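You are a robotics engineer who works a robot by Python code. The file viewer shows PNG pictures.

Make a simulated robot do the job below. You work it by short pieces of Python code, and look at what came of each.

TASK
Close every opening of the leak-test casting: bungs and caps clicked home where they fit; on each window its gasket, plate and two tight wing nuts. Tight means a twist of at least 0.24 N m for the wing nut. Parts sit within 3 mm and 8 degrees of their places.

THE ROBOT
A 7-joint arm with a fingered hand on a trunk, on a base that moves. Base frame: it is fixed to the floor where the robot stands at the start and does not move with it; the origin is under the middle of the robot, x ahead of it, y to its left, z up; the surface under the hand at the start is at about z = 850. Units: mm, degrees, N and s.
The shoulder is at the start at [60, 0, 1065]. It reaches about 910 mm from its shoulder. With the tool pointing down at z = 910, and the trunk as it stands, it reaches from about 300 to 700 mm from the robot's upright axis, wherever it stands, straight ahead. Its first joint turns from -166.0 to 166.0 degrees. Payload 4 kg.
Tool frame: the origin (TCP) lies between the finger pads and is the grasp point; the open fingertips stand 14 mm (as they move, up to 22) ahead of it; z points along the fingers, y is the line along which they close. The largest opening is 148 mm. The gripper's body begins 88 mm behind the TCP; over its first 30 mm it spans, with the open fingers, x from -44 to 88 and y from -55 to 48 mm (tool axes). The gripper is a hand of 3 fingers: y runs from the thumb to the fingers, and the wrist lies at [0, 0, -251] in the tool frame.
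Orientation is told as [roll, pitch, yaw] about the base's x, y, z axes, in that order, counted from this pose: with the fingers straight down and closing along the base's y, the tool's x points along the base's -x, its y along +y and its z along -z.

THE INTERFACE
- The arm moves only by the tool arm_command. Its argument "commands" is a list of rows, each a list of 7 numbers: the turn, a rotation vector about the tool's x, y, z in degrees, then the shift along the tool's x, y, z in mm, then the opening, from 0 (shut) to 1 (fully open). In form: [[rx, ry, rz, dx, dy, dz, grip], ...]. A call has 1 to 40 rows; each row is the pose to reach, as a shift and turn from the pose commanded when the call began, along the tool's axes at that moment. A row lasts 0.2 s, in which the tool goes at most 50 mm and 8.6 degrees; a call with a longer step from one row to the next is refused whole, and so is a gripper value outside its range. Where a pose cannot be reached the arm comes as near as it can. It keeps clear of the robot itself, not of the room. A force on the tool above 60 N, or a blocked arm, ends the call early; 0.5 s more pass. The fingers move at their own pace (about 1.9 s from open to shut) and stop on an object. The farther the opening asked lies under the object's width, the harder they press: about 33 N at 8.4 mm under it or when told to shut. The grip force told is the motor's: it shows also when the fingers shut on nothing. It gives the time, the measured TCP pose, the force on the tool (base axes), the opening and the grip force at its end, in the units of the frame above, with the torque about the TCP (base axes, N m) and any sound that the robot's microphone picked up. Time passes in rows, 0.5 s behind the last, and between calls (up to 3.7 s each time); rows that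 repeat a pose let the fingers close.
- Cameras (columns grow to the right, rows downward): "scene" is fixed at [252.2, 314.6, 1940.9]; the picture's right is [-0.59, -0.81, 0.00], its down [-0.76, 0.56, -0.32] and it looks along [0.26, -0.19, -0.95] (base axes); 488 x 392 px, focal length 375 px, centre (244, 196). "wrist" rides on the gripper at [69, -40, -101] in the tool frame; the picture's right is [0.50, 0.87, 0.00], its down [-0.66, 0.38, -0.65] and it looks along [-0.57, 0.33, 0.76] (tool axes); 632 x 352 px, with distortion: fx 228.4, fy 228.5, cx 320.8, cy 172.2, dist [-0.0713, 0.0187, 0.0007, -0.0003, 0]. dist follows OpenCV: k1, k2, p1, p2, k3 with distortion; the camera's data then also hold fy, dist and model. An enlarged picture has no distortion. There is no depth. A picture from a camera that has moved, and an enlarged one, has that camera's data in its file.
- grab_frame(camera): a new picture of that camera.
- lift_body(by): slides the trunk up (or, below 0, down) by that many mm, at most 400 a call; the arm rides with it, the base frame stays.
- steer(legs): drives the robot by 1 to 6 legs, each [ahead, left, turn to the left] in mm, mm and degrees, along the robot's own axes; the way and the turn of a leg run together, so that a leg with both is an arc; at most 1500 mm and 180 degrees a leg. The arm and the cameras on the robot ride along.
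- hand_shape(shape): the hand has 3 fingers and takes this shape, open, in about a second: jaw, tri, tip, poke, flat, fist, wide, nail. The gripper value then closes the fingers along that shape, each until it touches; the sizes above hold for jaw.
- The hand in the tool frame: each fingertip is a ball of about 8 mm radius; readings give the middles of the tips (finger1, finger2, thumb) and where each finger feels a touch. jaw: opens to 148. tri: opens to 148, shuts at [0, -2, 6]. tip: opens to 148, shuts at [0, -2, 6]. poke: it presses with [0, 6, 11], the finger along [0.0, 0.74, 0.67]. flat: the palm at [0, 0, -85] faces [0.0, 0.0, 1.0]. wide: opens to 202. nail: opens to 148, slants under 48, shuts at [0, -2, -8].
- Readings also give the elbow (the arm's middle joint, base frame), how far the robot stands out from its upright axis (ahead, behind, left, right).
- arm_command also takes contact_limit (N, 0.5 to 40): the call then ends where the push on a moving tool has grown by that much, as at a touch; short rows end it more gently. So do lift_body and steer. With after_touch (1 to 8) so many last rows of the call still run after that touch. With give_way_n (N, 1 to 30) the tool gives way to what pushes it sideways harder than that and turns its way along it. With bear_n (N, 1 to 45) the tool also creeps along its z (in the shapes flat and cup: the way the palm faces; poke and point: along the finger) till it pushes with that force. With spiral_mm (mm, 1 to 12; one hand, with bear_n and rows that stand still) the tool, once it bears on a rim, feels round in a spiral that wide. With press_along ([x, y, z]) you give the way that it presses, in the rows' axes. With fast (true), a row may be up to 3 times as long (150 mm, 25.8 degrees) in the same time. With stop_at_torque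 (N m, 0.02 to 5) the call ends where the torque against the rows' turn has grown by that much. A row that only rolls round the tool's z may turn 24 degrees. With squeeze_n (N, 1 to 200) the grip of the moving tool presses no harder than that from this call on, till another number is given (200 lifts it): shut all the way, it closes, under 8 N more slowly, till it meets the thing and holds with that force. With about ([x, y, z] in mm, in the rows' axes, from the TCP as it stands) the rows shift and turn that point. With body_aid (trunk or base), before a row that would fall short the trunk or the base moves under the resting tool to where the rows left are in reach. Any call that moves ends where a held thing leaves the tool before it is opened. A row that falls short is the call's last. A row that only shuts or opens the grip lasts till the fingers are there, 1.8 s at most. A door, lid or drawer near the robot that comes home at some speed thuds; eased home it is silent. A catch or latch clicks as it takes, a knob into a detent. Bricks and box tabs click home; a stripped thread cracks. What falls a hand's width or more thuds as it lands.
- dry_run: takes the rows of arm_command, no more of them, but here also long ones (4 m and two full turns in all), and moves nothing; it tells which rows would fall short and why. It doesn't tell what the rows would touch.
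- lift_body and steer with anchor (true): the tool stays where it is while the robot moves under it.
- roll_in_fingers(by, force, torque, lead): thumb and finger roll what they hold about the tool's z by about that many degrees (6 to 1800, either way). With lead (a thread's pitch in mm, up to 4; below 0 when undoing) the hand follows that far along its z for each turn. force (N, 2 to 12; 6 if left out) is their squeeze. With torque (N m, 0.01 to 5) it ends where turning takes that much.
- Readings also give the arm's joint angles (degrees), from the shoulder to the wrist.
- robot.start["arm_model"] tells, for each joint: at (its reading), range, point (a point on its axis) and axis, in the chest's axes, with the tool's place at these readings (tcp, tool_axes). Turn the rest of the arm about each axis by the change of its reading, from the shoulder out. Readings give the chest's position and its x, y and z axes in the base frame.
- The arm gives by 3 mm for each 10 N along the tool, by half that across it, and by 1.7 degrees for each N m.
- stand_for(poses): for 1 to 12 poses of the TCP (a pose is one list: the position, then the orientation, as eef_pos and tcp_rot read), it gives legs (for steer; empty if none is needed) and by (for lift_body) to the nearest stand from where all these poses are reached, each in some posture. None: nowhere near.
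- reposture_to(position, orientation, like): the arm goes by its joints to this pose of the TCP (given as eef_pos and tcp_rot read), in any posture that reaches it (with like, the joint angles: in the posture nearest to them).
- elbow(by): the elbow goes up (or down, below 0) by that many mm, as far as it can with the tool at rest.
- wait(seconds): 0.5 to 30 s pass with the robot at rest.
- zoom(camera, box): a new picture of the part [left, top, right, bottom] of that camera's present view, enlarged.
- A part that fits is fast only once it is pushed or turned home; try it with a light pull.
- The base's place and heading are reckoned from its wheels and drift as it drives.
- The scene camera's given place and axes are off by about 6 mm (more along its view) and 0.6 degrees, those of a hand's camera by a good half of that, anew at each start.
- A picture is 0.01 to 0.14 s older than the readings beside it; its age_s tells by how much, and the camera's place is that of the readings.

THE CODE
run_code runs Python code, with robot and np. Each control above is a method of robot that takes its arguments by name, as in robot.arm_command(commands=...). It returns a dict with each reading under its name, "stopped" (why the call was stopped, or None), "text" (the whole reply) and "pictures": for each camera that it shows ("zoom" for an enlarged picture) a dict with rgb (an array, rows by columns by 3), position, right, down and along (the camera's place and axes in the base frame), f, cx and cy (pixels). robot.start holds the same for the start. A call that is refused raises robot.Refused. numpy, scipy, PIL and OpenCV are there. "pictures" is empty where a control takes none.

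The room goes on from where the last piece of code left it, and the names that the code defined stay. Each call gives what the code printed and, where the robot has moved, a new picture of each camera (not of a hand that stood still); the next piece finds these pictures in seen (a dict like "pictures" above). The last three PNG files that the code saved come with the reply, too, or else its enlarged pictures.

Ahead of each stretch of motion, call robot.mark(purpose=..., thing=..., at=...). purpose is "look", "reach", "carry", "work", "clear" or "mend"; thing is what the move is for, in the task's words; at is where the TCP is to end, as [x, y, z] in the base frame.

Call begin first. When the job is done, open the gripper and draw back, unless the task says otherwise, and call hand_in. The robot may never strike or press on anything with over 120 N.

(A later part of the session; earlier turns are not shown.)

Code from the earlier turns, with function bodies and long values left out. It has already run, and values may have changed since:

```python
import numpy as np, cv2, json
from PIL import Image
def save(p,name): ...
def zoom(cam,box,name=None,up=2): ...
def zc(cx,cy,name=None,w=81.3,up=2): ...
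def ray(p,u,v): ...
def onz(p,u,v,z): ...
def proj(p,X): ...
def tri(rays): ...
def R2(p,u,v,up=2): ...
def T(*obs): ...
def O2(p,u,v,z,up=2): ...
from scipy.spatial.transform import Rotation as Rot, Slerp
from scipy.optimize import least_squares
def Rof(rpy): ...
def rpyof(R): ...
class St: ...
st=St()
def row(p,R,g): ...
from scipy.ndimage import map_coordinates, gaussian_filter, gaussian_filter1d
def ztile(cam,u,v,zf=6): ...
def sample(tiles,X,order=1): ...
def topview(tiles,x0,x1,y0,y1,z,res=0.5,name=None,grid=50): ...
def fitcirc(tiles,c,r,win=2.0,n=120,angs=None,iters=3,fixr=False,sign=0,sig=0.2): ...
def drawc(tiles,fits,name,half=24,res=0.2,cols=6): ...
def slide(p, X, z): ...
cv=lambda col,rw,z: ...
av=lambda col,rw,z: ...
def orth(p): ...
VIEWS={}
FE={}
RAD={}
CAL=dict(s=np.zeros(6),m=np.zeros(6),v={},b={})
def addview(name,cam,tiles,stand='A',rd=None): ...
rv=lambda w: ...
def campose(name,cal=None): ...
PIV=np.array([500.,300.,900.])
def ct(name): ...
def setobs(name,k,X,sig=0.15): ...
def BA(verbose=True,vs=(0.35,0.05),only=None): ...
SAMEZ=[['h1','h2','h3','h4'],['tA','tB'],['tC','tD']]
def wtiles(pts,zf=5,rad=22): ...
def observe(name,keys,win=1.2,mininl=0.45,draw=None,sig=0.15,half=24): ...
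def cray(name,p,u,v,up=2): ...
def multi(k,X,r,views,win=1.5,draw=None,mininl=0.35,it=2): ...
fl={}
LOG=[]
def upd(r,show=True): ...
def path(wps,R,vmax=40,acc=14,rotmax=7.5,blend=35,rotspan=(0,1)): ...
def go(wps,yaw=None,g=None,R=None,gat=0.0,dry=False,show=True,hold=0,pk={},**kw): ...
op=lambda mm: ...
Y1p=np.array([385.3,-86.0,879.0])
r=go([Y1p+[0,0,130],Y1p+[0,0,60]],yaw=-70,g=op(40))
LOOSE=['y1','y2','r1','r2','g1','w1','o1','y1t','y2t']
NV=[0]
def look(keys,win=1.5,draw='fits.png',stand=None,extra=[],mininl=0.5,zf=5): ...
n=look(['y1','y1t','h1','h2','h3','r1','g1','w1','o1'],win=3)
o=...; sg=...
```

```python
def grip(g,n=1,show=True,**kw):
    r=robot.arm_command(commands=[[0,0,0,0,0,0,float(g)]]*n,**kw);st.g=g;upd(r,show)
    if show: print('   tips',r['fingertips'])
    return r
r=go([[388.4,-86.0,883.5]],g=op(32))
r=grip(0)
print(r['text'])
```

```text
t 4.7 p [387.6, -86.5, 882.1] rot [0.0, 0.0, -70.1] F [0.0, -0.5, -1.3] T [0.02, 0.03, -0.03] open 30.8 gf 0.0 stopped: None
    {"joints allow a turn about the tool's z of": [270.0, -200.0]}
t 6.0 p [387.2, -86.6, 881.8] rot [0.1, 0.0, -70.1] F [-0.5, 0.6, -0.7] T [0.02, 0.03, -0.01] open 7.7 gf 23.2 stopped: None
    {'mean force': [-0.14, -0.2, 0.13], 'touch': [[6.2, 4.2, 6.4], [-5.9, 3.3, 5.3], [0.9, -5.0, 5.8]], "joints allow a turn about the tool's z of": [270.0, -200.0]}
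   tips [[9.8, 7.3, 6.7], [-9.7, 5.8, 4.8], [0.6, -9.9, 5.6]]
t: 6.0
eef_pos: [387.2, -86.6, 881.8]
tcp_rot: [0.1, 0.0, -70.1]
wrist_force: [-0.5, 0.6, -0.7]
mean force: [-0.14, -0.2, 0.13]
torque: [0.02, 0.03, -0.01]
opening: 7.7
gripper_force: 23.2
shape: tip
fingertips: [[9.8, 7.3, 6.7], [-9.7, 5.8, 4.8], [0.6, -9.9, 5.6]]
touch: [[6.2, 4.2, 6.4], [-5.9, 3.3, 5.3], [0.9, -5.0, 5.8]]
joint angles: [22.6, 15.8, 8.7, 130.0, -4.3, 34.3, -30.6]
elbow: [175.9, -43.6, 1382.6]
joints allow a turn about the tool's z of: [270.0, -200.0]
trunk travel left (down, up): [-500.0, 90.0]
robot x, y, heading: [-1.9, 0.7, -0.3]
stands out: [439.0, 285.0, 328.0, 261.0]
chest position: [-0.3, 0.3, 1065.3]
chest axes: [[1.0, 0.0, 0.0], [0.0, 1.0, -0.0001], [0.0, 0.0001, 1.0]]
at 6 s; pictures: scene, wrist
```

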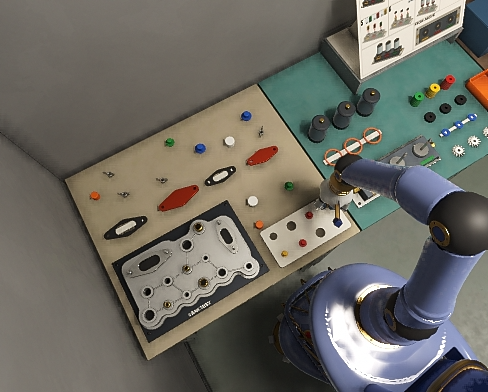

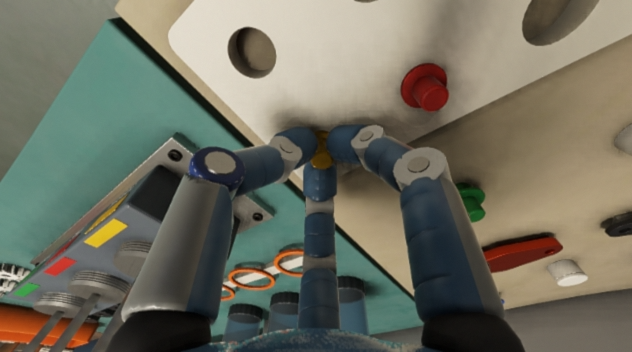

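```python
n=look(['h1','h3','r1'],win=2,extra=[FE['y1t']])
sg=BA()
p=zoom('wrist',[265,110,375,180],'grip.png')
f=fitcirc(ct(n),FE['y1t'],6.48,win=2);print(f,FE['y1t'],sg['y1t'])
```

```text
h1 1.00 [-0.41 -0.18] 11.49
   h3 0.55 [-0.56 -0.34] 14.47
   r1 0.71 [-0.58 -0.2 ] 11.79
scene [ 2.2  -1.97 -6.27 -0.14 -0.46  0.13] mount [-0.17  1.48  0.35 -0.29 -0.19 -0.19] +- [1.02 2.05 2.11 0.17 0.23 0.25] base {}
  w0 17 rms 0.21 worst Y2 0.69 [ 0.    0.02  0.06  0.01 -0.01  0.01]
  w1 6 rms 0.14 worst y1 0.30 [-0.16 -0.1  -0.08 -0.01  0.02 -0.01]
  w2 3 rms 0.05 worst r1 0.08 [ 0.15  0.08  0.03  0.   -0.01 -0.  ]
{'c': array([389.06, -87.03, 883.29]), 'r': np.float64(6.515559331379039), 'inl': np.float64(0.6583333333333333), 'rms': 0.08454607655346105} [388.34 -85.99 883.29] [0.8  0.85 2.8 ]
at 6 s; pictures: fits.png, grip.png
```

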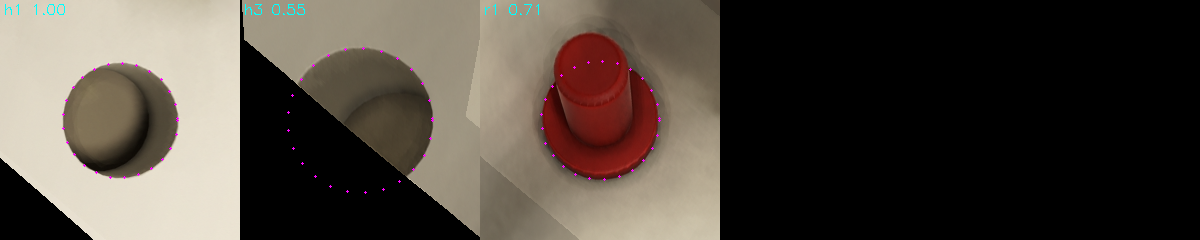

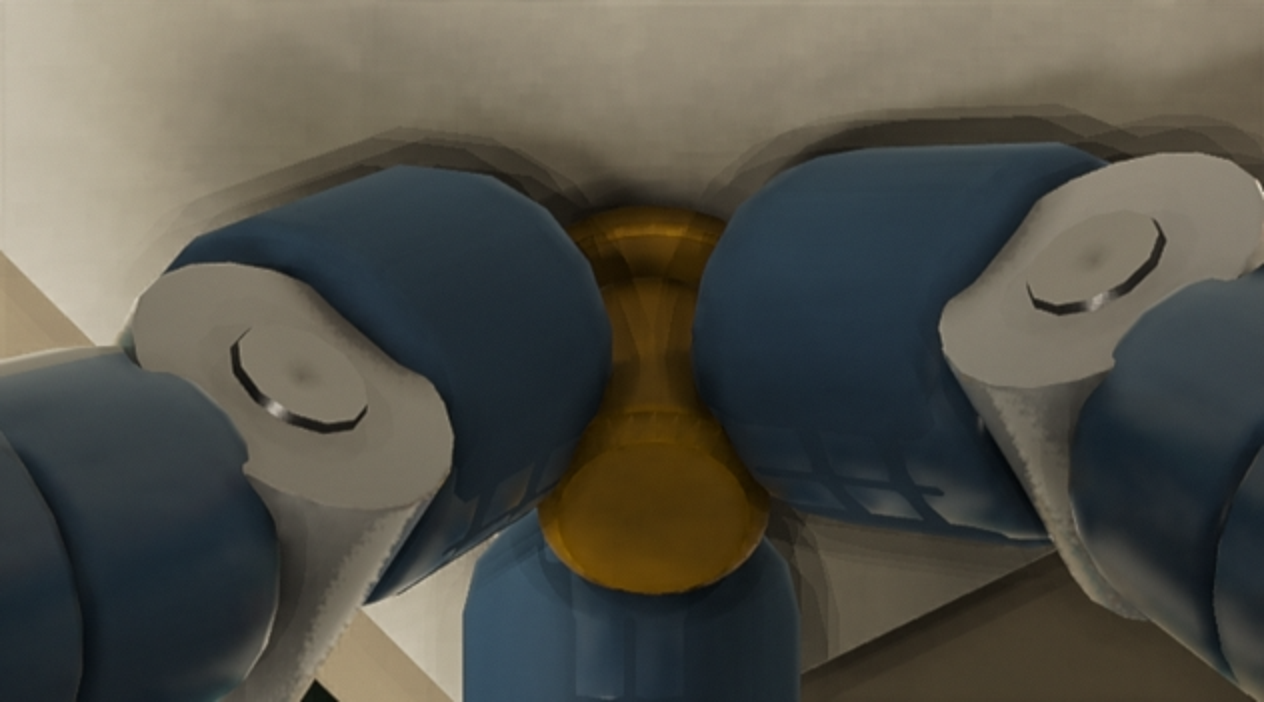

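```python
T_=FE['Y2']
robot.mark(purpose='carry',thing='yellow bung',at=[float(T_[0]),float(T_[1]),914])
r=go([st.p+[0,0,92],[T_[0],T_[1],978],[T_[0],T_[1],945]],yaw=-20,pk=dict(blend=50,rotspan=(0.08,0.95)))
print(r['fingertips'])
n=look(['Y2','G2','R2','B2','Y1','R1','tD','tC'],win=3,extra=[st.p,[405,338,915],[465,353,915]])
```

```text
t 9.4 p [463.6, 294.9, 944.2] rot [0.1, -0.2, -19.9] F [0.6, 0.1, -0.1] T [-0.03, -0.01, 0.01] open 8.0 gf 33.1 stopped: None
    {'touch': [[5.9, 5.2, 5.3], [-6.8, 4.1, 5.4], [0.1, -4.7, 5.4]], "joints allow a turn about the tool's z of": [250.0, -180.0]}
[[11.8, 5.9, 5.2], [-8.0, 5.8, 5.3], [0.1, -8.4, 5.2]]
   Y2 X 0.46 [3.5  0.04] 11.58
   G2 0.73 [2.5  0.24] 16.13
   B2 X 0.40 [4.39 2.01] 18.74
   Y1 X 0.51 [ 0.91 -0.93] 12.07
   R1 X 0.33 [-0.86 -1.63] 15.34
   tD X 0.42 [-0.76  3.47] 4.32
   tC X 0.47 [-0.78 -2.66] 2.79
at 9 s; pictures: scene, wrist, fits.png
```

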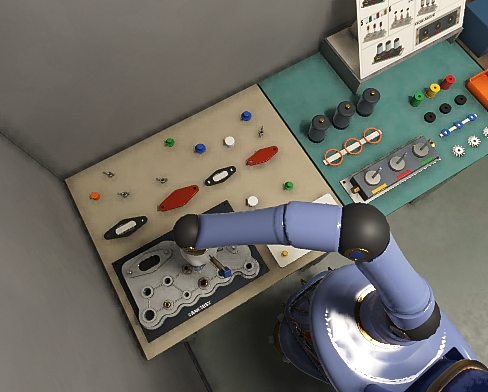

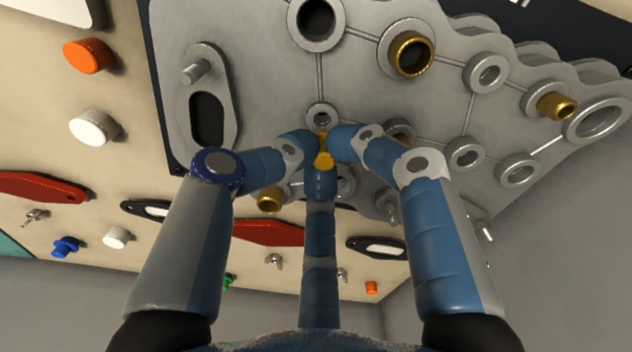

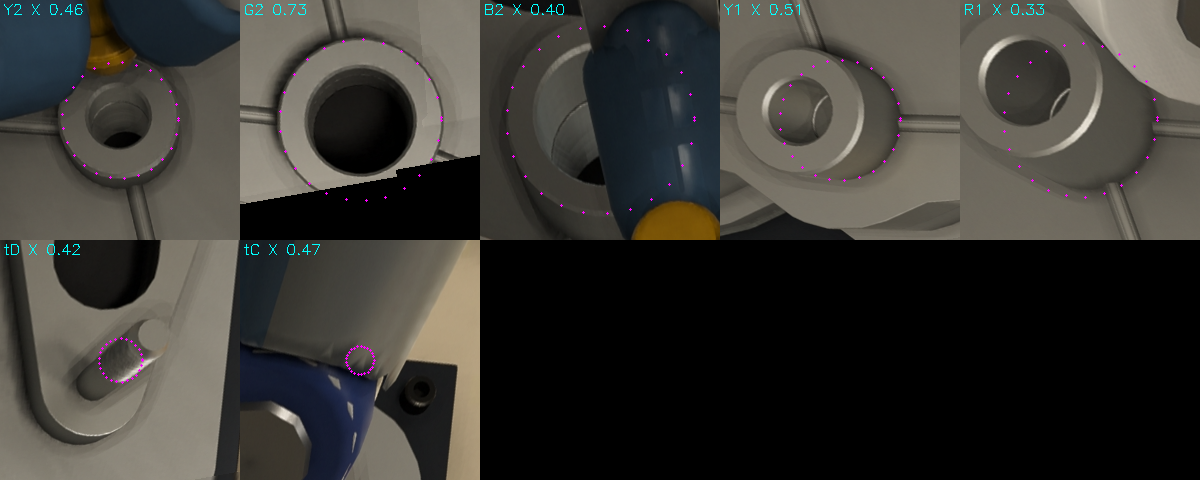

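```python
def fitring(tiles,c,ri,ro,win=2.0,n=120,iters=4,thr=7,only=None):
    """flat ring (ri>0) or disc (ri=0): first edge going out from the flat face"""
    c=np.array(c,float);th=np.linspace(0,2*np.pi,n,endpoint=False);d=np.c_[np.cos(th),np.sin(th),0*th]
    for it in range(iters):
        Ps=[];lab=[]
        for j,(r,sg) in enumerate([(ri,-1),(ro,1)]):
            if r<=0 or (only is not None and j!=only): continue
            back=min((ro-ri)/2,2.0) if it<2 else min(1.2,(ro-ri)/2)
            s=np.arange(-back,win if it<2 else 1.0,0.05);X=c+(r+sg*s)[None,:,None]*d[:,None,:]
            col,ok=sample(tiles,X.reshape(-1,3));col=col.reshape(n,len(s),3);ok=ok.reshape(n,-1).all(1)
            G=np.linalg.norm(gaussian_filter1d(col,3,axis=1,order=1,mode='nearest'),axis=2)/0.05/1.73
            for a in range(n):
                if not ok[a]: continue
                g=G[a];T=max(thr*2,0.3*g.max())
                pk=np.where((g[1:-1]>=g[:-2])&(g[1:-1]>g[2:])&(g[1:-1]>T))[0]
                if len(pk): Ps.append(X[a,pk[0]+1,:2]);lab.append(j)
        if len(Ps)<20: return None
        Ps=np.array(Ps);lab=np.array(lab)
        f=lambda q:np.hypot(*(Ps-q[:2]).T)-q[2+lab]
        best=(-1,None)
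        for dx in np.arange(-2,2.01,0.2) if it==0 else [0]:
            for dy in np.arange(-2,2.01,0.2) if it==0 else [0]:
                q=np.array([c[0]+dx,c[1]+dy,ri,ro]);sc=np.exp(-(f(q)/0.3)**2).sum()
                if sc>best[0]: best=(sc,q)
        q0=best[1]
        q=least_squares(lambda q:np.r_[f(q),(q[2:]-q0[2:])*0.05],q0,loss='cauchy',f_scale=0.15).x
        c[:2]=q[:2];ri=q[2] if ri>0 else 0;ro=q[3]
    res=np.abs(f(q));N=n*(2 if ri>0 and only is None else 1)
    return dict(c=c,r=ro,ri=ri,inl=(res<0.25).sum()/N)
RING={'B':(13.7,19.0),'G':(10.7,16.0),'R':(8.2,13.5),'Y':(6.2,11.5),'t':(0,3.0)}
def observe(name,keys,win=1.2,mininl=0.45,draw=None,sig=0.15,half=24,init={}):
    tl=ct(name);out={}
    for k in keys:
        X=init.get(k,FE[k]);uv=proj(tl[-1],X)[0]
        if VIEWS[name]['cam']=='wrist' and not(-10<uv[0]<642 and -10<uv[1]<362 and (X-tl[-1]['position'])@tl[-1]['along']>10): continue
        if k[0] in RING and len(k)==2: f=fitring(tl,X,*RING[k[0]]);r0=RING[k[0]][1]
        else: f=fitcirc(tl,X,RAD[k],win=win);r0=RAD[k]
        if f is None: continue
        good=f['inl']>=mininl and abs(f['r']-r0)<0.45
        out[k+('' if good else ' X')+' %.2f'%f['inl']]=f
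        if good: setobs(name,k,f['c'],sig*(1 if f['inl']>0.75 else 2))
        else: VIEWS[name]['obs'].pop(k,None)
    if draw and out: drawc(tl,out,draw,half=half,cols=5)
    return out
def rep(o):
    for k,f in o.items(): print('  ',k,(f['c']-FE[k.split()[0]])[:2],round(f.get('ri',0),2),round(f['r'],2))
BORES=['B1','G1','R1','Y1','B2','Y2','G2','R2']
rep(observe('s0',BORES,draw='fits_s.png'))
ini={'Y2':FE['Y2']+[4.3,0.4,0],'G2':FE['G2']+[2.5,.2,0],'Y1':FE['Y1']+[2.9,7.1,0],'R1':FE['R1']+[7.1,9.2,0],'tD':FE['tD']+[4.6,-2.9,0]}
rep(observe(n,list(ini),init=ini,draw='fits.png',mininl=0.4))
sg=BA()
for k in ini: print(k,FE[k],sg[k])
```

```text
B1 0.80 [0.25 0.33] 13.99 18.91
   G1 0.81 [0.31 0.23] 11.05 16.0
   R1 0.80 [0.06 0.  ] 8.57 13.5
   Y1 0.93 [0.01 0.01] 6.58 11.49
   B2 0.75 [ 0.11 -0.04] 13.98 18.91
   Y2 0.89 [ 0.82 -0.05] 6.49 11.4
   G2 0.95 [ 0.03 -0.02] 11.01 15.89
   R2 0.99 [ 0.01 -0.03] 8.51 13.4
   Y2 0.73 [4.42 0.45] 6.68 11.62
   G2 0.84 [2.47 0.21] 11.22 16.14
   Y1 X 0.95 [2.84 7.69] 7.06 12.21
   R1 X 0.94 [7.14 9.57] 9.22 14.4
   tD 0.78 [ 4.35 -3.24] 0 3.15
scene [ 3.1  -2.08 -4.65 -0.06 -0.51 -0.16] mount [ 0.2   0.8   0.24 -0.4  -0.31  0.08] +- [0.86 1.79 2.03 0.11 0.11 0.13] base {}
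  w1 6 rms 0.15 worst y1 0.30 [-0.2  -0.09 -0.04 -0.01  0.02 -0.01]
  w2 3 rms 0.07 worst r1 0.10 [ 0.21  0.06  0.08  0.   -0.01  0.  ]
  w3 3 rms 0.16 worst Y2 0.27 [-0.06  0.   -0.12 -0.    0.01  0.01]
Y2 [467.22 294.65 897.93] [0.81 0.86 2.89]
G2 [407.43 280.88 898.86] [0.7  0.76 3.01]
Y1 [416.36 391.56 895.02] [ 4.65  2.44 29.56]
R1 [477.64 413.46 897.06] [ 6.32  3.04 29.21]
tD [440.6  216.93 926.51] [0.67 0.76 2.78]
at 9 s; pictures: fits_s.png, fits.png
```

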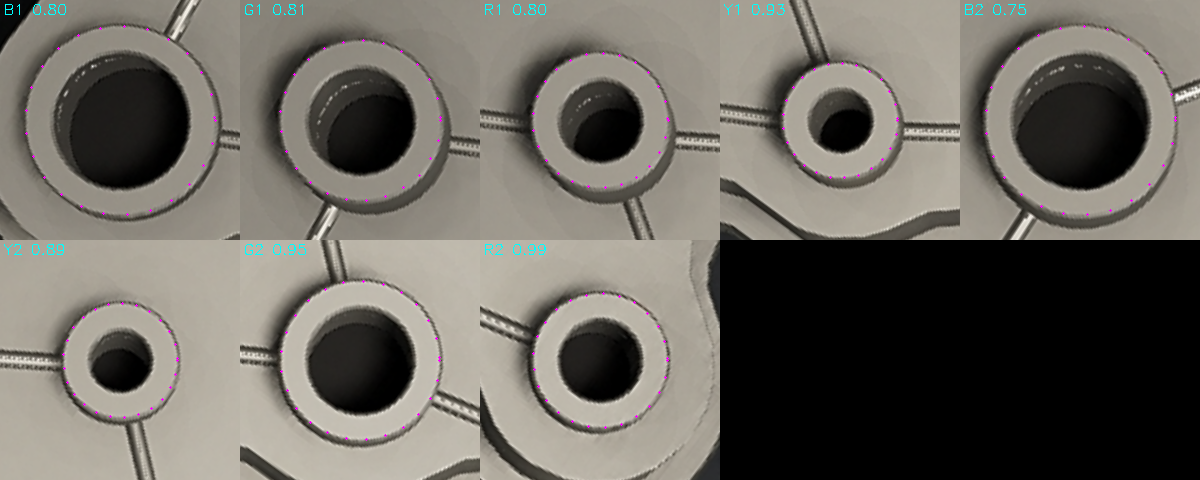

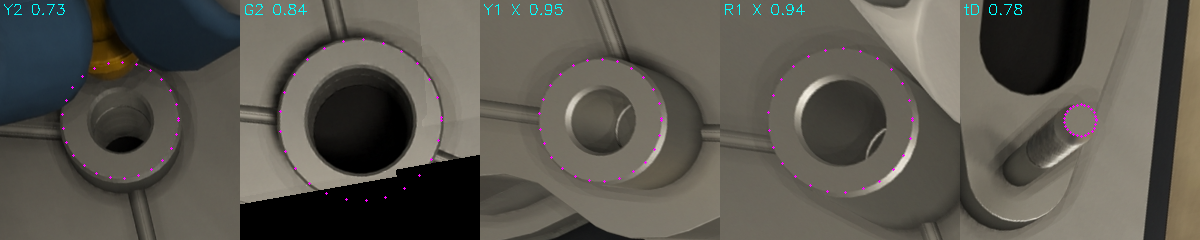

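```python
RING={'B':(13.98,18.9),'G':(11.0,15.92),'R':(8.52,13.42),'Y':(6.52,11.45),'t':(0,3.0)}
setobs(n,'Y1',FE['Y1']*0+fitring(ct(n),ini['Y1'],7.0,12.2)['c']);setobs(n,'R1',fitring(ct(n),ini['R1'],9.2,14.4)['c'])
BA(False)
VIEWS[n]['tiles']=wtiles([slide(ct('s0')[0],FE[k],903) for k in('B1','G1')],5)[:-1]+VIEWS[n]['tiles']
for k in('B1','G1'):
    best=None
    for z in np.arange(897,911,1.5):
        X=slide(ct('s0')[0],FE[k],z);f=fitring(ct(n),X,*RING[k[0]])
        if f and abs(f['r']-RING[k[0]][1])<.6 and (best is None or f['inl']>best['inl']): best=f
    print(k,best)
    if best and best['inl']>0.5: setobs(n,k,best['c'],0.3)
BA(False)
rep(observe('w0',['B2','Y2','G2','R2'],draw='fits_s.png',sig=0.3))
rep(observe(n,BORES+['tD'],draw='fits.png',mininl=0.55))
sg=BA(2)
for k in BORES+['tD']: print(k,FE[k],sg[k])
p=zoom('wrist',[265,95,375,180],'grip.png')
def inhand(n,X):
    rd=VIEWS[n]['rd'];return Rof(rd['tcp_rot']).T@(X-np.array(rd['eef_pos']))
tl=ct(n);f=fitcirc(tl,st.p+[1,0,1.3],6.48,win=2.5);print(f,inhand(n,f['c']))
f2=fitcirc(ct('w2'),FE['y1t'],6.48,win=2);print(f2,inhand('w2',f2['c']))
```

```text
B1 {'c': array([431.14, 502.89, 897.  ]), 'r': np.float64(19.161462860347914), 'ri': np.float64(14.265383704037705), 'inl': np.float64(0.8208333333333333)}
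G1 {'c': array([483.36, 470.85, 906.  ]), 'r': np.float64(15.793199866613163), 'ri': np.float64(11.024669225722835), 'inl': np.float64(0.9291666666666667)}
   B2 0.54 [1.75 3.96] 14.2 19.1
   Y2 0.72 [0.38 1.42] 6.56 11.41
   G2 0.81 [0.55 2.21] 11.09 15.97
   R2 0.93 [0.44 1.93] 8.6 13.43
   B1 0.82 [0.05 0.05] 14.07 18.9
   G1 0.93 [0.04 0.01] 11.09 15.88
   R1 0.94 [ 0.01 -0.  ] 8.57 13.38
   Y1 0.95 [-0. -0.] 6.59 11.39
   B2 X 0.40 [2.49 0.76] 14.41 19.34
   Y2 0.75 [0.29 0.09] 6.59 11.47
   G2 0.84 [-0.01  0.02] 11.17 16.06
   tD 0.79 [-0.05 -0.01] 0 2.97
scene [ 3.4  -1.58 -4.53 -0.08 -0.51 -0.17] mount [ 0.42  1.05  0.33 -0.38 -0.36  0.05] +- [0.85 1.76 2.   0.11 0.11 0.13] base {}
  s0 25 rms 0.04 worst y1 0.16 
  w0 17 rms 0.04 worst y1 0.11 [ 0.04  0.04  0.09  0.01 -0.01 -0.  ]
  w1 6 rms 0.15 worst y1 0.32 [-0.19 -0.08 -0.07 -0.    0.02 -0.01]
  w2 3 rms 0.06 worst r1 0.09 [ 0.2   0.06  0.01  0.   -0.01 -0.  ]
  w3 7 rms 0.02 worst Y2 0.04 [-0.06 -0.01 -0.03 -0.    0.01  0.01]
B1 [430.68 499.8  899.12] [0.88 1.33 2.8 ]
G1 [484.05 471.98 905.26] [0.91 1.29 2.77]
R1 [475.72 412.52 907.17] [0.83 1.1  2.73]
Y1 [415.08 390.87 904.84] [0.73 0.97 2.73]
B2 [527.88 316.4  902.96] [0.95 1.02 2.88]
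Y2 [467.2  294.72 898.97] [0.78 0.86 2.77]
G2 [407.41 280.98 900.65] [0.67 0.76 2.76]
R2 [377.87 211.62 900.43] [0.62 0.67 2.72]
tD [440.83 216.99 926.65] [0.65 0.76 2.73]
{'c': array([465.41, 295.67, 945.5 ]), 'r': np.float64(4.060069635026368), 'inl': np.float64(0.5333333333333333), 'rms': 0.13122342559271893} [-1.44  1.35 -1.29]
{'c': array([389.3 , -86.88, 882.89]), 'r': np.float64(6.5343524903573105), 'inl': np.float64(0.6583333333333333), 'rms': 0.08170501490889333} [-0.98  1.88 -1.08]
at 9 s; pictures: fits_s.png, fits.png, grip.png
```

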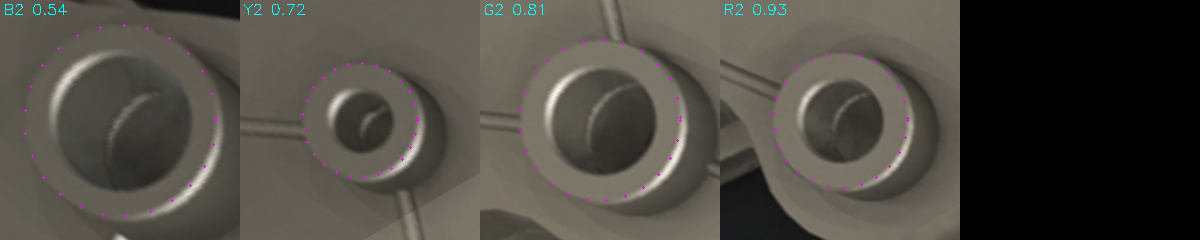

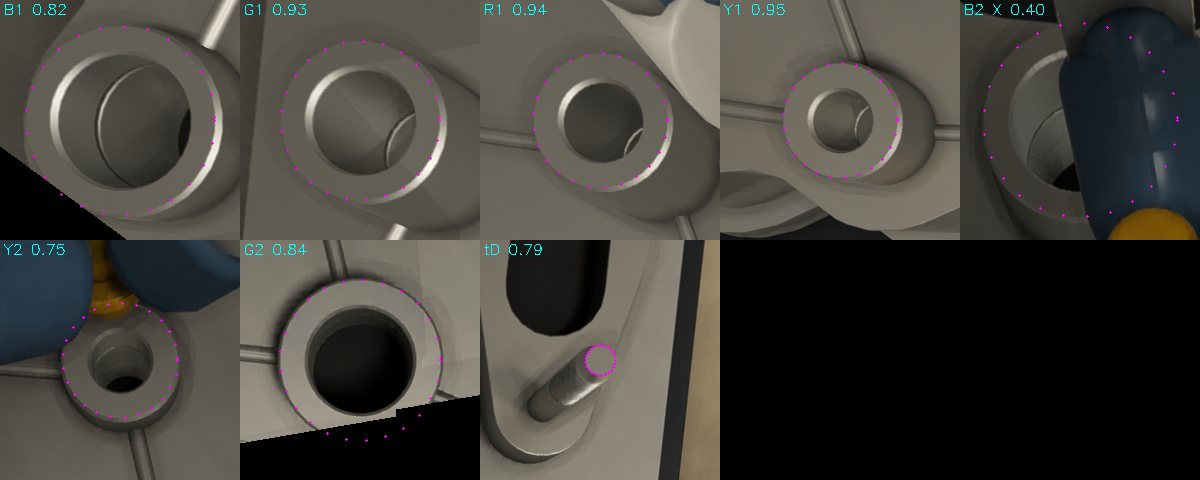

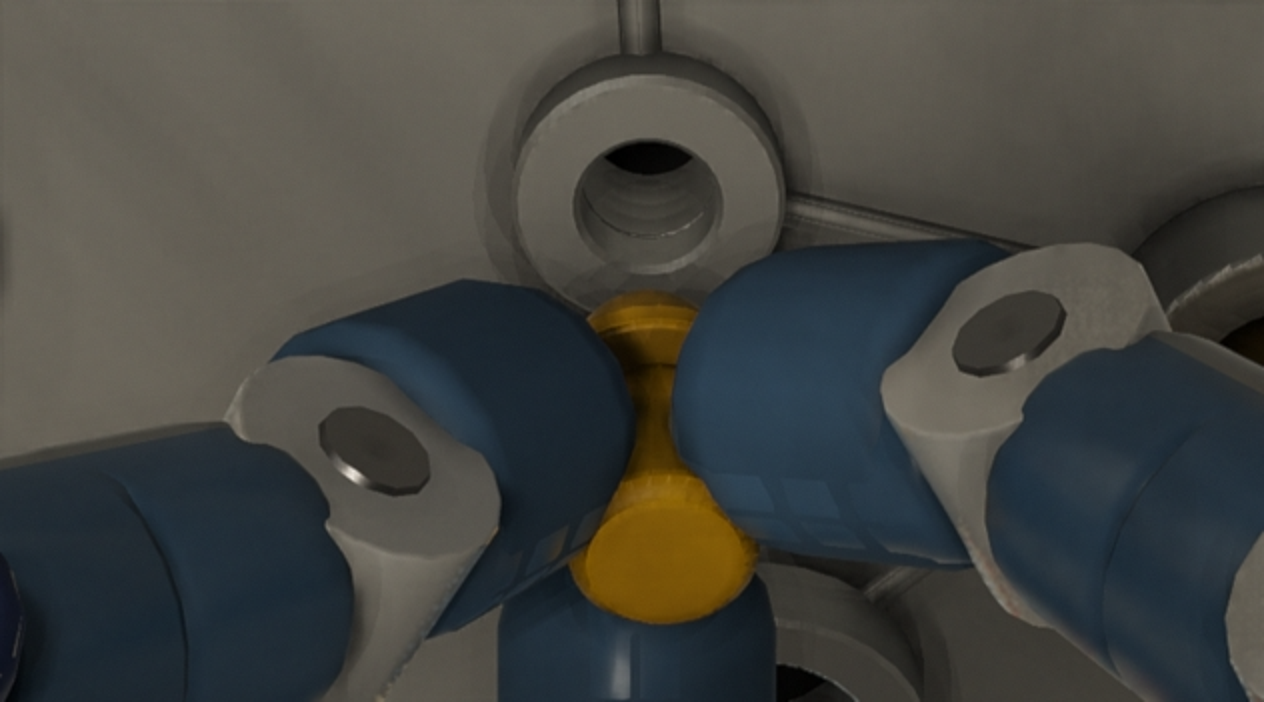

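```python
def corr(p,name):
    pos,R=campose(name);return dict(p,position=pos,right=R[:,0],down=R[:,1],along=R[:,2])
def circ3(c,ax,r,n=60):
    ax=np.array(ax,float);ax/=np.linalg.norm(ax);u=np.cross(ax,[0,1,0.01]);u/=np.linalg.norm(u);v=np.cross(ax,u)
    t=np.linspace(0,2*np.pi,n,endpoint=False);return c+r*(np.cos(t)[:,None]*u+np.sin(t)[:,None]*v)
def overlay(p,curves,name,up=2):
    im=cv2.resize(p['rgb'],None,fx=up,fy=up,interpolation=cv2.INTER_CUBIC)
    for C in curves:
        for u,v in proj(p,C): cv2.circle(im,(int(round((u+.5)*up-.5)),int(round((v+.5)*up-.5))),1,(0,255,255),-1)
    Image.fromarray(im).save(name)
pc=corr(p,n)
def bungcurves(top,ax,rk=6.5,rf=9.75,rp=5.6,hk=16,n=60):
    ax=np.array(ax,float)/np.linalg.norm(ax)
    return [circ3(top,ax,rk-1,n),circ3(top-hk*ax,ax,rk,n),circ3(top-hk*ax,ax,rf,n),circ3(top-(hk+15.5)*ax,ax,rp,n)]
pts={0:[(588,558),(665,501),(742,562),(665,622),(610,600),(720,602),(612,517),(718,519)],1:[(655,364)],2:[(648,314),(600,329),(695,322)],3:[(652,291),(625,297),(680,298)]}
def rs(q):
    C=bungcurves(q[:3],[q[3],q[4],1],n=720);r=[]
    for i,L in pts.items():
        uv=(proj(pc,C[i])+.5)*2-.5
        r+=[np.linalg.norm(uv-a,axis=1).min()/(3 if i!=3 else 10) for a in L]
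    return np.r_[r,(q[2]-(st.p[2]+1.2))/1.0]
s=least_squares(rs,[st.p[0]+1,st.p[1],st.p[2]+1.2,0,0],diff_step=None,x_scale=[1,1,1,.03,.03])
q=s.x;ax=np.array([q[3],q[4],1]);ax/=np.linalg.norm(ax);print(q,s.fun,np.degrees(q[3:]))
print('top',inhand(n,q[:3]),'bottom',inhand(n,q[:3]-31.5*ax),q[:3]-31.5*ax-st.p)
overlay(pc,bungcurves(q[:3],ax),'grip.png')
```

```text
[469.34 296.41 944.97  -0.01  -0.04] [ 0.92  1.06  0.46  0.07  1.03  0.88  1.32  0.92  1.56  2.42  2.4   0.05  2.07  0.68  3.38 -0.43] [-0.36 -2.43]
top [-4.89  3.37 -0.75] bottom [-4.51  4.64 30.72] [  5.94   2.84 -30.7 ]
at 9 s; pictures: grip.png
```

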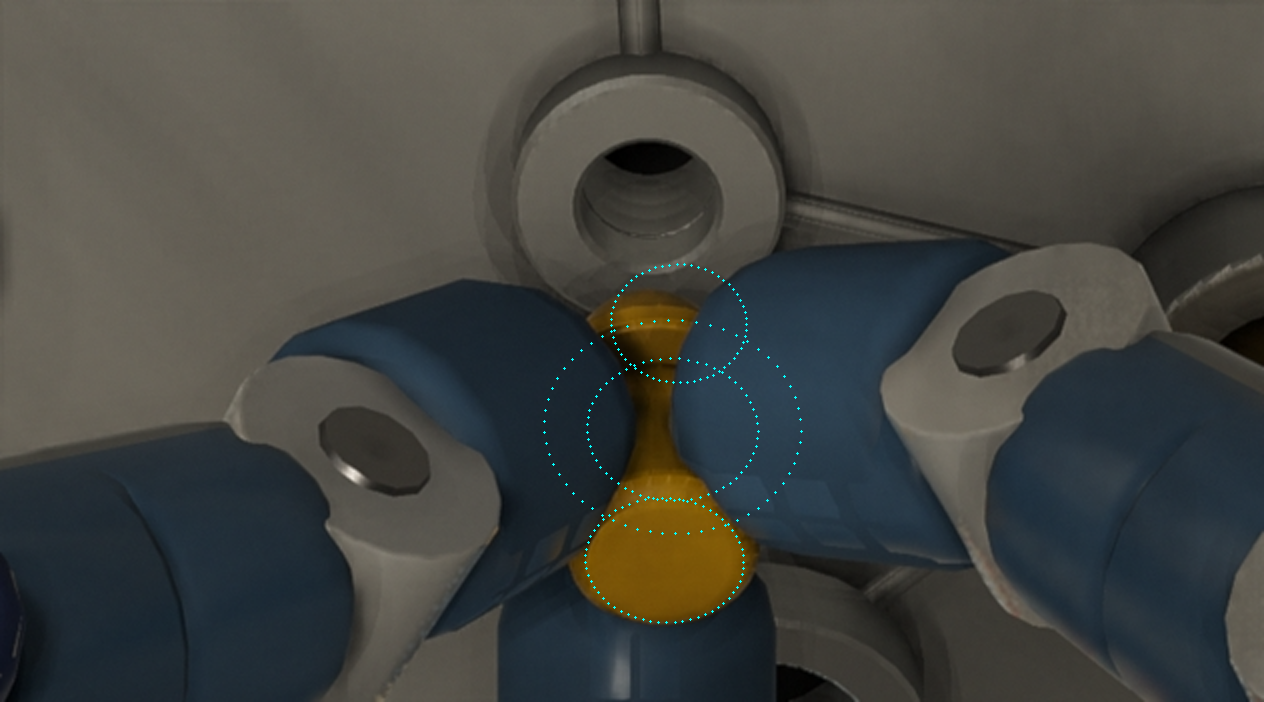

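```python
def cdist(p,u,v,c,ax,r,up=2):
    o,d=R2(p,u,v,up);X=o+d*((c-o)@ax)/(d@ax);return np.linalg.norm(X-c)-r
def rs(q):
    ax=np.array([q[3],q[4],1]);ax/=np.linalg.norm(ax);top=q[:3];r=[]
    for i,(h,rad,sg) in enumerate([(0,q[5],.15),(16,6.5,.2),(16,9.2,.3),(31.5,5.3,1.0)]):
        r+=[cdist(pc,*a,top-h*ax,ax,rad)/sg for a in pts[i]]
    g=inhand(n,top-ax*((top[2]-(st.p[2]-5.4))))
    return np.r_[r,(g[:2]-[0.3,1.3])/1.0,(q[5]-5.5)/0.3]
s=least_squares(rs,[st.p[0]+1,st.p[1],st.p[2]+4,0,0,5.5],x_scale=[1,1,1,.03,.03,.1])
q=s.x;ax=np.array([q[3],q[4],1]);ax/=np.linalg.norm(ax);print(q,s.fun,np.degrees(q[3:5]))
print('top',inhand(n,q[:3]),'bottom',inhand(n,q[:3]-31.5*ax),q[:3]-31.5*ax-st.p)
overlay(pc,bungcurves(q[:3],ax),'grip.png')
```

```text
[462.23 295.13 953.94  -0.12  -0.03   4.69] [ 1.25 -1.29  1.31 -0.83 -0.92 -0.34 -0.03 -0.49 -2.3   1.96  1.74  0.39 -0.67 -0.13 -1.31 -0.37 -0.49 -2.7 ] [-6.62 -1.95]
top [ 1.33 -0.23 -9.75] bottom [-1.59  1.94 21.54] [  2.24   1.29 -21.53]
at 9 s; pictures: grip.png
```

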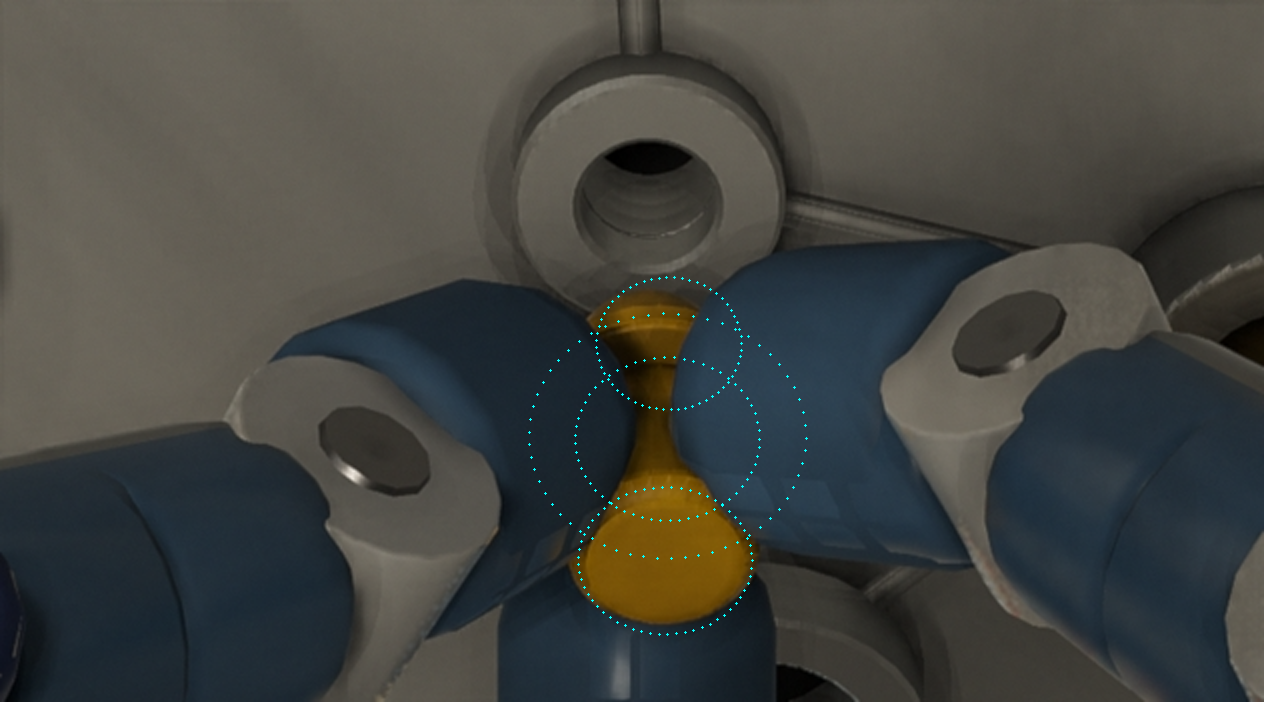

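```python
def camcrop(name,u0,v0,u1,v1,s=10):
    tl=ct(name);b=tl[-1];U,V=np.meshgrid(np.arange(u0,u1,1/s),np.arange(v0,v1,1/s))
    D=b['along']+((U.ravel()-320.8)/228.4)[:,None]*b['right']+((V.ravel()-172.2)/228.4)[:,None]*b['down']
    return sample(tl,b['position']+100*D)[0].reshape(*U.shape,3).clip(0,255).astype(np.uint8)
a=camcrop('w2',295,120,350,180);b=camcrop('w3',295,120,350,180)
im=np.hstack([(255*(a/255.)**0.6).astype(np.uint8),(255*(b/255.)**0.6).astype(np.uint8)])
Image.fromarray(im).save('cmp.png')
```

```text
at 9 s; pictures: cmp.png
```

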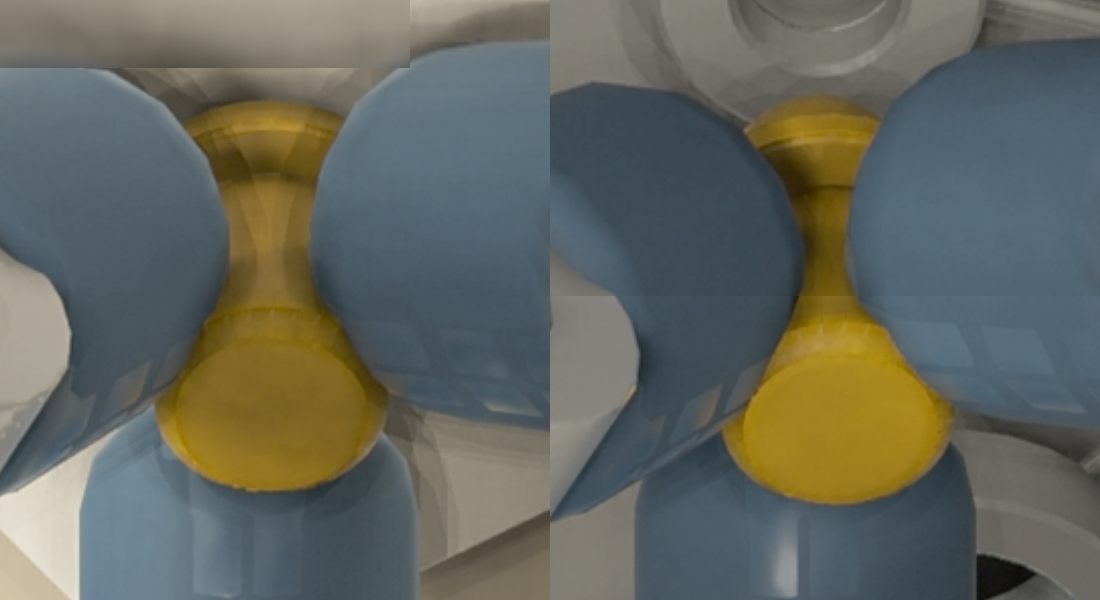

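```python
def tool2w(n,q):
    rd=VIEWS[n]['rd'];return np.array(rd['eef_pos'])+Rof(rd['tcp_rot'])@np.array(q,float)
o={}
for vn,q0 in(('w2',[-1.5,2,-2]),('w3',[-2.5,3,-2])):
    for z in(-2,-3.5):
        X=slide(ct(vn)[0],tool2w(vn,q0),tool2w(vn,[0,0,z])[2])
        f=fitring(ct(vn),X,0,5.4,win=1.0,thr=2);o[vn+str(z)]=f;print(vn,inhand(vn,f['c']),f['r'],f['inl'])
drawc(ct('w2'),{k:v for k,v in o.items() if 'w2' in k},'a.png',half=14,res=0.07,cols=2);drawc(ct('w3'),{k:v for k,v in o.items() if 'w3' in k},'b.png',half=14,res=0.07,cols=2)
print(FE['y1t'],FE['y1'],FE['h1'],FE['w1'])
print(inhand('w2',FE['y1t']),inhand('w2',FE['y1']))
```

```text
w2 [-1.3   2.16 -2.  ] 5.400130950406093 0.625
w2 [-0.27  1.56 -3.5 ] 5.310177792746624 0.6333333333333333
w3 [-4.18  3.08 -1.98] 5.488337848743809 0.6583333333333333
w3 [-3.13  2.46 -3.48] 5.411113466235935 0.675
[388.53 -85.81 882.89] [388.59 -85.78 867.57] [328.76 -79.35 866.05] [529.7   83.78 872.1 ]
[ 0.29  1.52 -1.08] [ 0.3   1.56 14.24]
at 9 s; pictures: a.png, b.png
```

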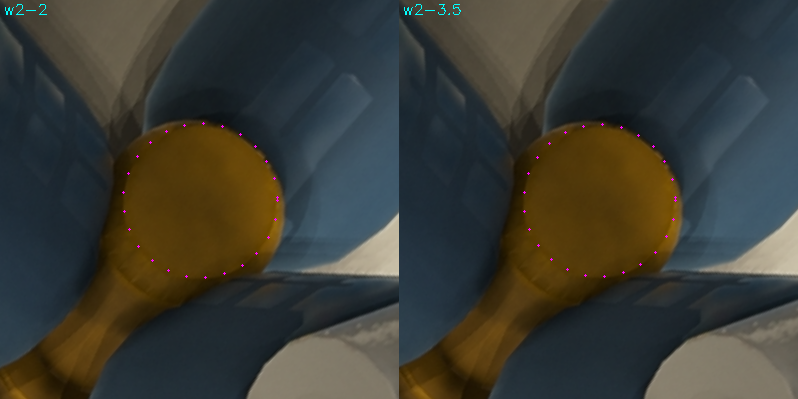

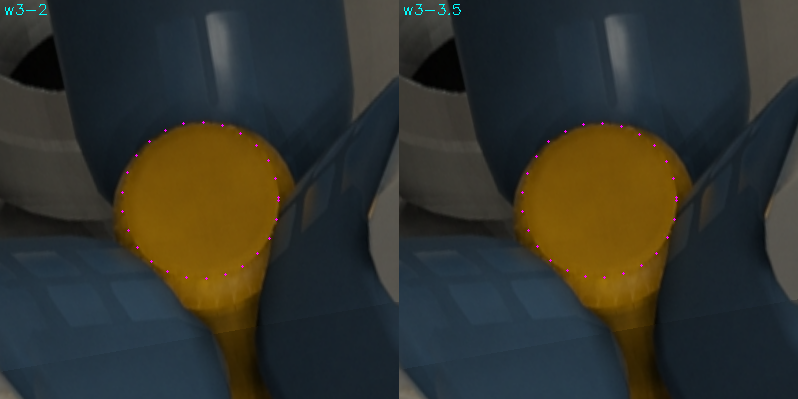

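```python
for vn in VIEWS:
    V=VIEWS[vn]
    if V['cam']!='wrist': continue
    rd=V['rd'] or robot.start;Rt=Rof(rd['tcp_rot'])
    print(vn,Rt.T@(V['pos']-rd['eef_pos']),Rot.from_matrix(Rt.T@V['R']).as_rotvec(degrees=True),[t['position'].tolist() for t in V['tiles']][::4])
print(st.last['pictures']['wrist']['position'],seen['wrist']['position'],st.last['pictures']['wrist']['age_s'])
g=robot.grab_frame(camera='wrist');print({k:v for k,v in g.items() if k!='pictures'})
print(robot.dry_run(commands=[[0,0,0,0,0,0,0]]))
```

```text
w0 [  69.55  -40.38 -100.58] [-36.95 -21.39  57.4 ] [[247.9, -106.4, 1286.3], [247.9, -106.4, 1286.3], [247.9, -106.4, 1286.3], [247.9, -106.4, 1286.3]]
w1 [  67.79  -39.49 -100.01] [-37.02 -21.27  57.34] [[325.8, -36.7, 1040.6], [325.8, -36.7, 1040.6]]
w2 [  67.89  -38.42 -100.37] [-37.   -21.41  57.29] [[327.8, -35.9, 982.1], [327.8, -35.9, 982.1]]
w3 [  65.97  -38.72 -101.5 ] [-36.88 -21.48  57.38] [[388.0, 280.9, 1045.4], [388.0, 280.9, 1045.4], [388.0, 280.9, 1045.4]]
Traceback (most recent call last):
  File "code27", line 7, in <module>
    print(st.last['pictures']['wrist']['position'],seen['wrist']['position'],st.last['pictures']['wrist']['age_s'])
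          ~~~~~~~~~~~~~~~~~~~^^^^^^^^^
KeyError: 'wrist'
at 9 s; pictures: none, as the robot has not moved
```

```python
g=robot.grab_frame(camera='wrist');print({k:v for k,v in g.items() if k!='pictures'}, g['pictures']['wrist']['position'],seen['wrist']['position'])
r=upd(robot.wait(seconds=0.5));print(r['text'])
g=robot.grab_frame(camera='wrist');print(g['pictures']['wrist']['position'])
Rt=Rof(r['tcp_rot']);print(Rt.T@(g['pictures']['wrist']['position']-np.array(r['eef_pos'])))
```

```text
{'stopped': None, 'text': 'taken', 'taken': ''} [ 388.   280.9 1045.4] [ 388.   280.9 1045.4]
t 9.9 p [463.5, 294.7, 944.5] rot [0.2, -0.2, -19.9] F [-0.4, -0.2, -0.6] T [0.0, 0.0, 0.01] open 8.0 gf 32.6 stopped: None
    {'mean force': [0.08, -0.08, -0.29], 'touch': [[5.8, 5.0, 6.8], [-6.5, 4.2, 4.0], [0.0, -4.2, 4.5]]}
t: 9.9
eef_pos: [463.5, 294.7, 944.5]
tcp_rot: [0.2, -0.2, -19.9]
wrist_force: [-0.4, -0.2, -0.6]
mean force: [0.08, -0.08, -0.29]
torque: [0.0, 0.0, 0.01]
opening: 8.0
gripper_force: 32.6
shape: tip
fingertips: [[11.8, 5.9, 5.2], [-8.0, 5.8, 5.3], [0.1, -8.4, 5.2]]
touch: [[5.8, 5.0, 6.8], [-6.5, 4.2, 4.0], [0.0, -4.2, 4.5]]
joint angles: [-14.6, 34.2, 30.5, 90.6, -19.4, 60.3, -19.6]
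elbow: [265.7, 72.1, 1325.8]
trunk travel left (down, up): [-500.0, 90.0]
robot x, y, heading: [-1.9, 0.7, -0.3]
stands out: [521.0, 285.0, 349.0, 261.0]
chest position: [-0.2, 0.3, 1065.0]
chest axes: [[1.0, 0.0, -0.0001], [0.0, 1.0, -0.0001], [0.0001, 0.0001, 1.0]]
[ 387.9  280.6 1045.6]
[  65.93  -38.64 -101.47]
at 10 s; pictures: scene, wrist
```

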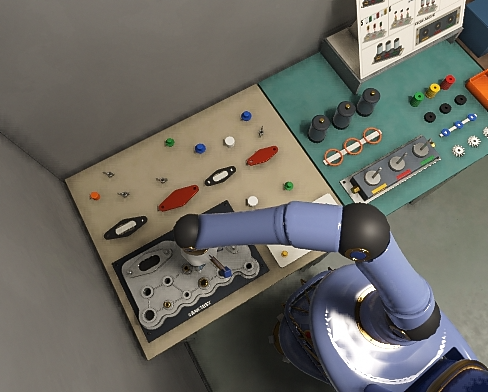

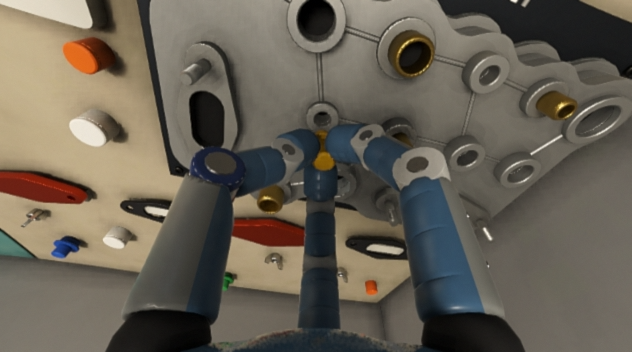

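```python
a_=np.arccos(0.7576);r_=np.array([.5,np.sqrt(.75),0]);h_=np.array([-np.sqrt(.75),.5,0])
al=np.sin(a_)*h_+np.cos(a_)*np.array([0,0,1.]);RM=np.c_[r_,np.cross(al,r_),al];PM=np.array([69.28,-40,-101.])
def toolpose(pos,R): Rt=R@RM.T;return pos-Rt@PM,Rt
def base2w(p,R,stand):
    if stand=='A': return p,R
    b=CAL['b'].get(stand,np.zeros(6));Rb=rv(b[3:]);return Rb@(p-PIV)+PIV+b[:3],Rb@R
def vtool(n):
    pos,R=campose(n);m=CAL['m'];R=R@rv(m[3:]).T;return toolpose(pos-R@m[:3],R)
def inhand(n,X): p,R=vtool(n);return R.T@(X-p)
def tool2w(n,q): p,R=vtool(n);return p+R@np.array(q,float)
def upd(r,show=True):
    st.last=r;LOG.append({k:v for k,v in r.items() if k!='pictures'})
    g=robot.grab_frame(camera='wrist')['pictures']['wrist']
    st.p,st.R=base2w(*toolpose(np.array(g['position'],float),orth(g)),st.stand)
    if show:
        print('t',r['t'],'P',st.p,rpyof(st.R),'read',r['eef_pos'],'F',r.get('mean force',r['wrist_force']),'T',r['torque'],'open',r['opening'],'gf',r['gripper_force'],'| stopped:',r['stopped'])
        ex={k:v for k,v in r.items() if k not in robot.start and k not in('pictures','mean force') and not k.startswith('joints allow')}
        if ex: print('   ',ex)
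    return r
for vn in ['w0','w1','w2','w3']: print(vn,vtool(vn)[0],rpyof(vtool(vn)[1]))
upd(st.last)
T_=FE['Y2']+[0,0.5,0]
r=go([[T_[0],T_[1],931]])
r=go([[T_[0],T_[1],914]],contact_limit=6,pk=dict(vmax=3,acc=3))
print(r['text'])
```

```text
w0 [ 317.2   -66.28 1185.41] [ 0.03 -0.    0.03]
w1 [386.69 -88.29 939.45] [ -0.     0.06 -70.18]
w2 [389.53 -87.51 881.39] [  0.13  -0.15 -70.07]
w3 [467.27 294.66 944.78] [  0.02  -0.33 -19.97]
t 9.9 P [467.34 294.42 945.11] [  0.1   -0.36 -20.01] read [463.5, 294.7, 944.5] F [0.08, -0.08, -0.29] T [0.0, 0.0, 0.01] open 8.0 gf 32.6 | stopped: None
    {'touch': [[5.8, 5.0, 6.8], [-6.5, 4.2, 4.0], [0.0, -4.2, 4.5]]}
t 10.8 P [464.63 295.92 930.88] [ -0.33   0.32 -19.94] read [462.5, 296.3, 931.0] F [0.4, 0.3, -0.4] T [0.02, -0.02, 0.04] open 8.0 gf 32.9 | stopped: None
    {'touch': [[5.8, 5.5, 6.5], [-6.7, 4.3, 5.1], [0.1, -3.5, 4.8]]}
t 12.6 P [466.16 296.29 919.7 ] [  0.01   0.26 -19.99] read [466.6, 294.8, 919.6] F [-2.2, -3.2, -0.6] T [-0.07, 0.02, 0.04] open 8.0 gf 33.4 | stopped: stopped in row 7: the force on the tool changed by as much as was asked; the commanded pose now lies on the row's line, as far along as the tool got
    {'touch': [[5.3, 4.9, 4.5], [-5.5, 4.3, 4.8], [-0.2, -3.0, 5.0]], 'stopped in row 7': "the force on the tool changed by as much as was asked; the commanded pose now lies on the row's line, as far along as the tool got"}
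t: 12.6
eef_pos: [466.6, 294.8, 919.6]
tcp_rot: [0.0, 0.3, -20.0]
wrist_force: [-2.2, -3.2, -0.6]
torque: [-0.07, 0.02, 0.04]
opening: 8.0
gripper_force: 33.4
shape: tip
fingertips: [[10.0, 6.2, 4.4], [-10.6, 6.2, 5.7], [0.1, -8.4, 5.2]]
touch: [[5.3, 4.9, 4.5], [-5.5, 4.3, 4.8], [-0.2, -3.0, 5.0]]
joint angles: [-15.2, 36.8, 29.6, 91.2, -20.2, 57.6, -19.1]
elbow: [273.7, 79.3, 1315.6]
joints allow a turn about the tool's z of: [250.0, -180.0]
trunk travel left (down, up): [-500.0, 90.0]
robot x, y, heading: [-1.9, 0.7, -0.3]
stands out: [522.0, 285.0, 351.0, 261.0]
chest position: [-0.4, 0.1, 1065.0]
chest axes: [[1.0, 0.0, 0.0001], [0.0, 1.0, 0.0001], [-0.0001, -0.0001, 1.0]]
stopped in row 7: the force on the tool changed by as much as was asked; the commanded pose now lies on the row's line, as far along as the tool got
at 13 s; pictures: scene, wrist
```

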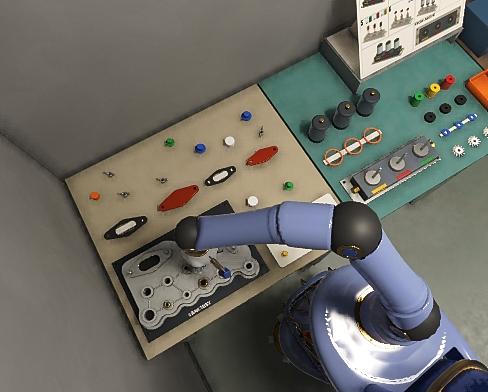

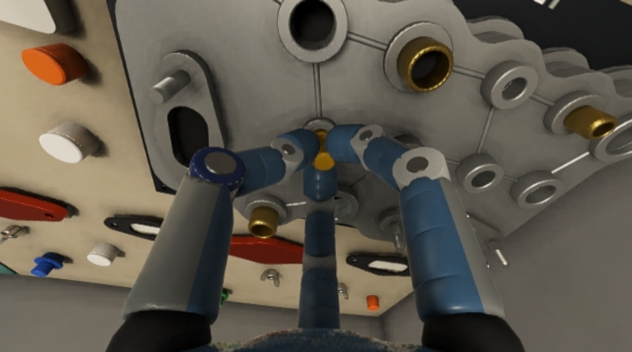

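```python
robot.mark(purpose='work',thing='yellow bung',at=[467.2,294.7,914])
d=[0,0,0,*map(float,st.R.T@np.array([-0.3,-1.0,0])),0]
r=upd(robot.arm_command(commands=[d]*6,bear_n=20))
print(r['text'])
```

```text
t 13.9 P [466.93 295.08 912.95] [  0.24   0.18 -20.01] read [465.8, 294.6, 913.3] F [-1.61, -3.87, 14.09] T [0.01, 0.03, 0.03] open 8.3 gf 33.3 | stopped: None
    {'touch': [[5.7, 5.2, 5.4], [-5.9, 4.1, 6.0], [0.1, -5.1, 5.2]], 'heard': 'snap'}
t: 13.9
eef_pos: [465.8, 294.6, 913.3]
tcp_rot: [0.2, 0.2, -20.0]
wrist_force: [-1.2, -3.4, 11.4]
mean force: [-1.61, -3.87, 14.09]
torque: [0.01, 0.03, 0.03]
opening: 8.3
gripper_force: 33.3
shape: tip
fingertips: [[10.0, 6.2, 4.4], [-10.6, 6.2, 5.7], [0.1, -8.4, 5.2]]
touch: [[5.7, 5.2, 5.4], [-5.9, 4.1, 6.0], [0.1, -5.1, 5.2]]
joint angles: [-15.2, 37.2, 29.3, 91.8, -20.5, 56.4, -19.0]
elbow: [278.0, 77.9, 1315.1]
joints allow a turn about the tool's z of: [250.0, -180.0]
trunk travel left (down, up): [-500.0, 90.0]
robot x, y, heading: [-1.9, 0.7, -0.3]
stands out: [522.0, 285.0, 349.0, 261.0]
chest position: [0.3, -0.9, 1064.2]
chest axes: [[1.0, 0.0001, 0.0008], [-0.0001, 1.0, 0.0006], [-0.0008, -0.0006, 1.0]]
heard: snap
at 14 s; pictures: scene, wrist
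```

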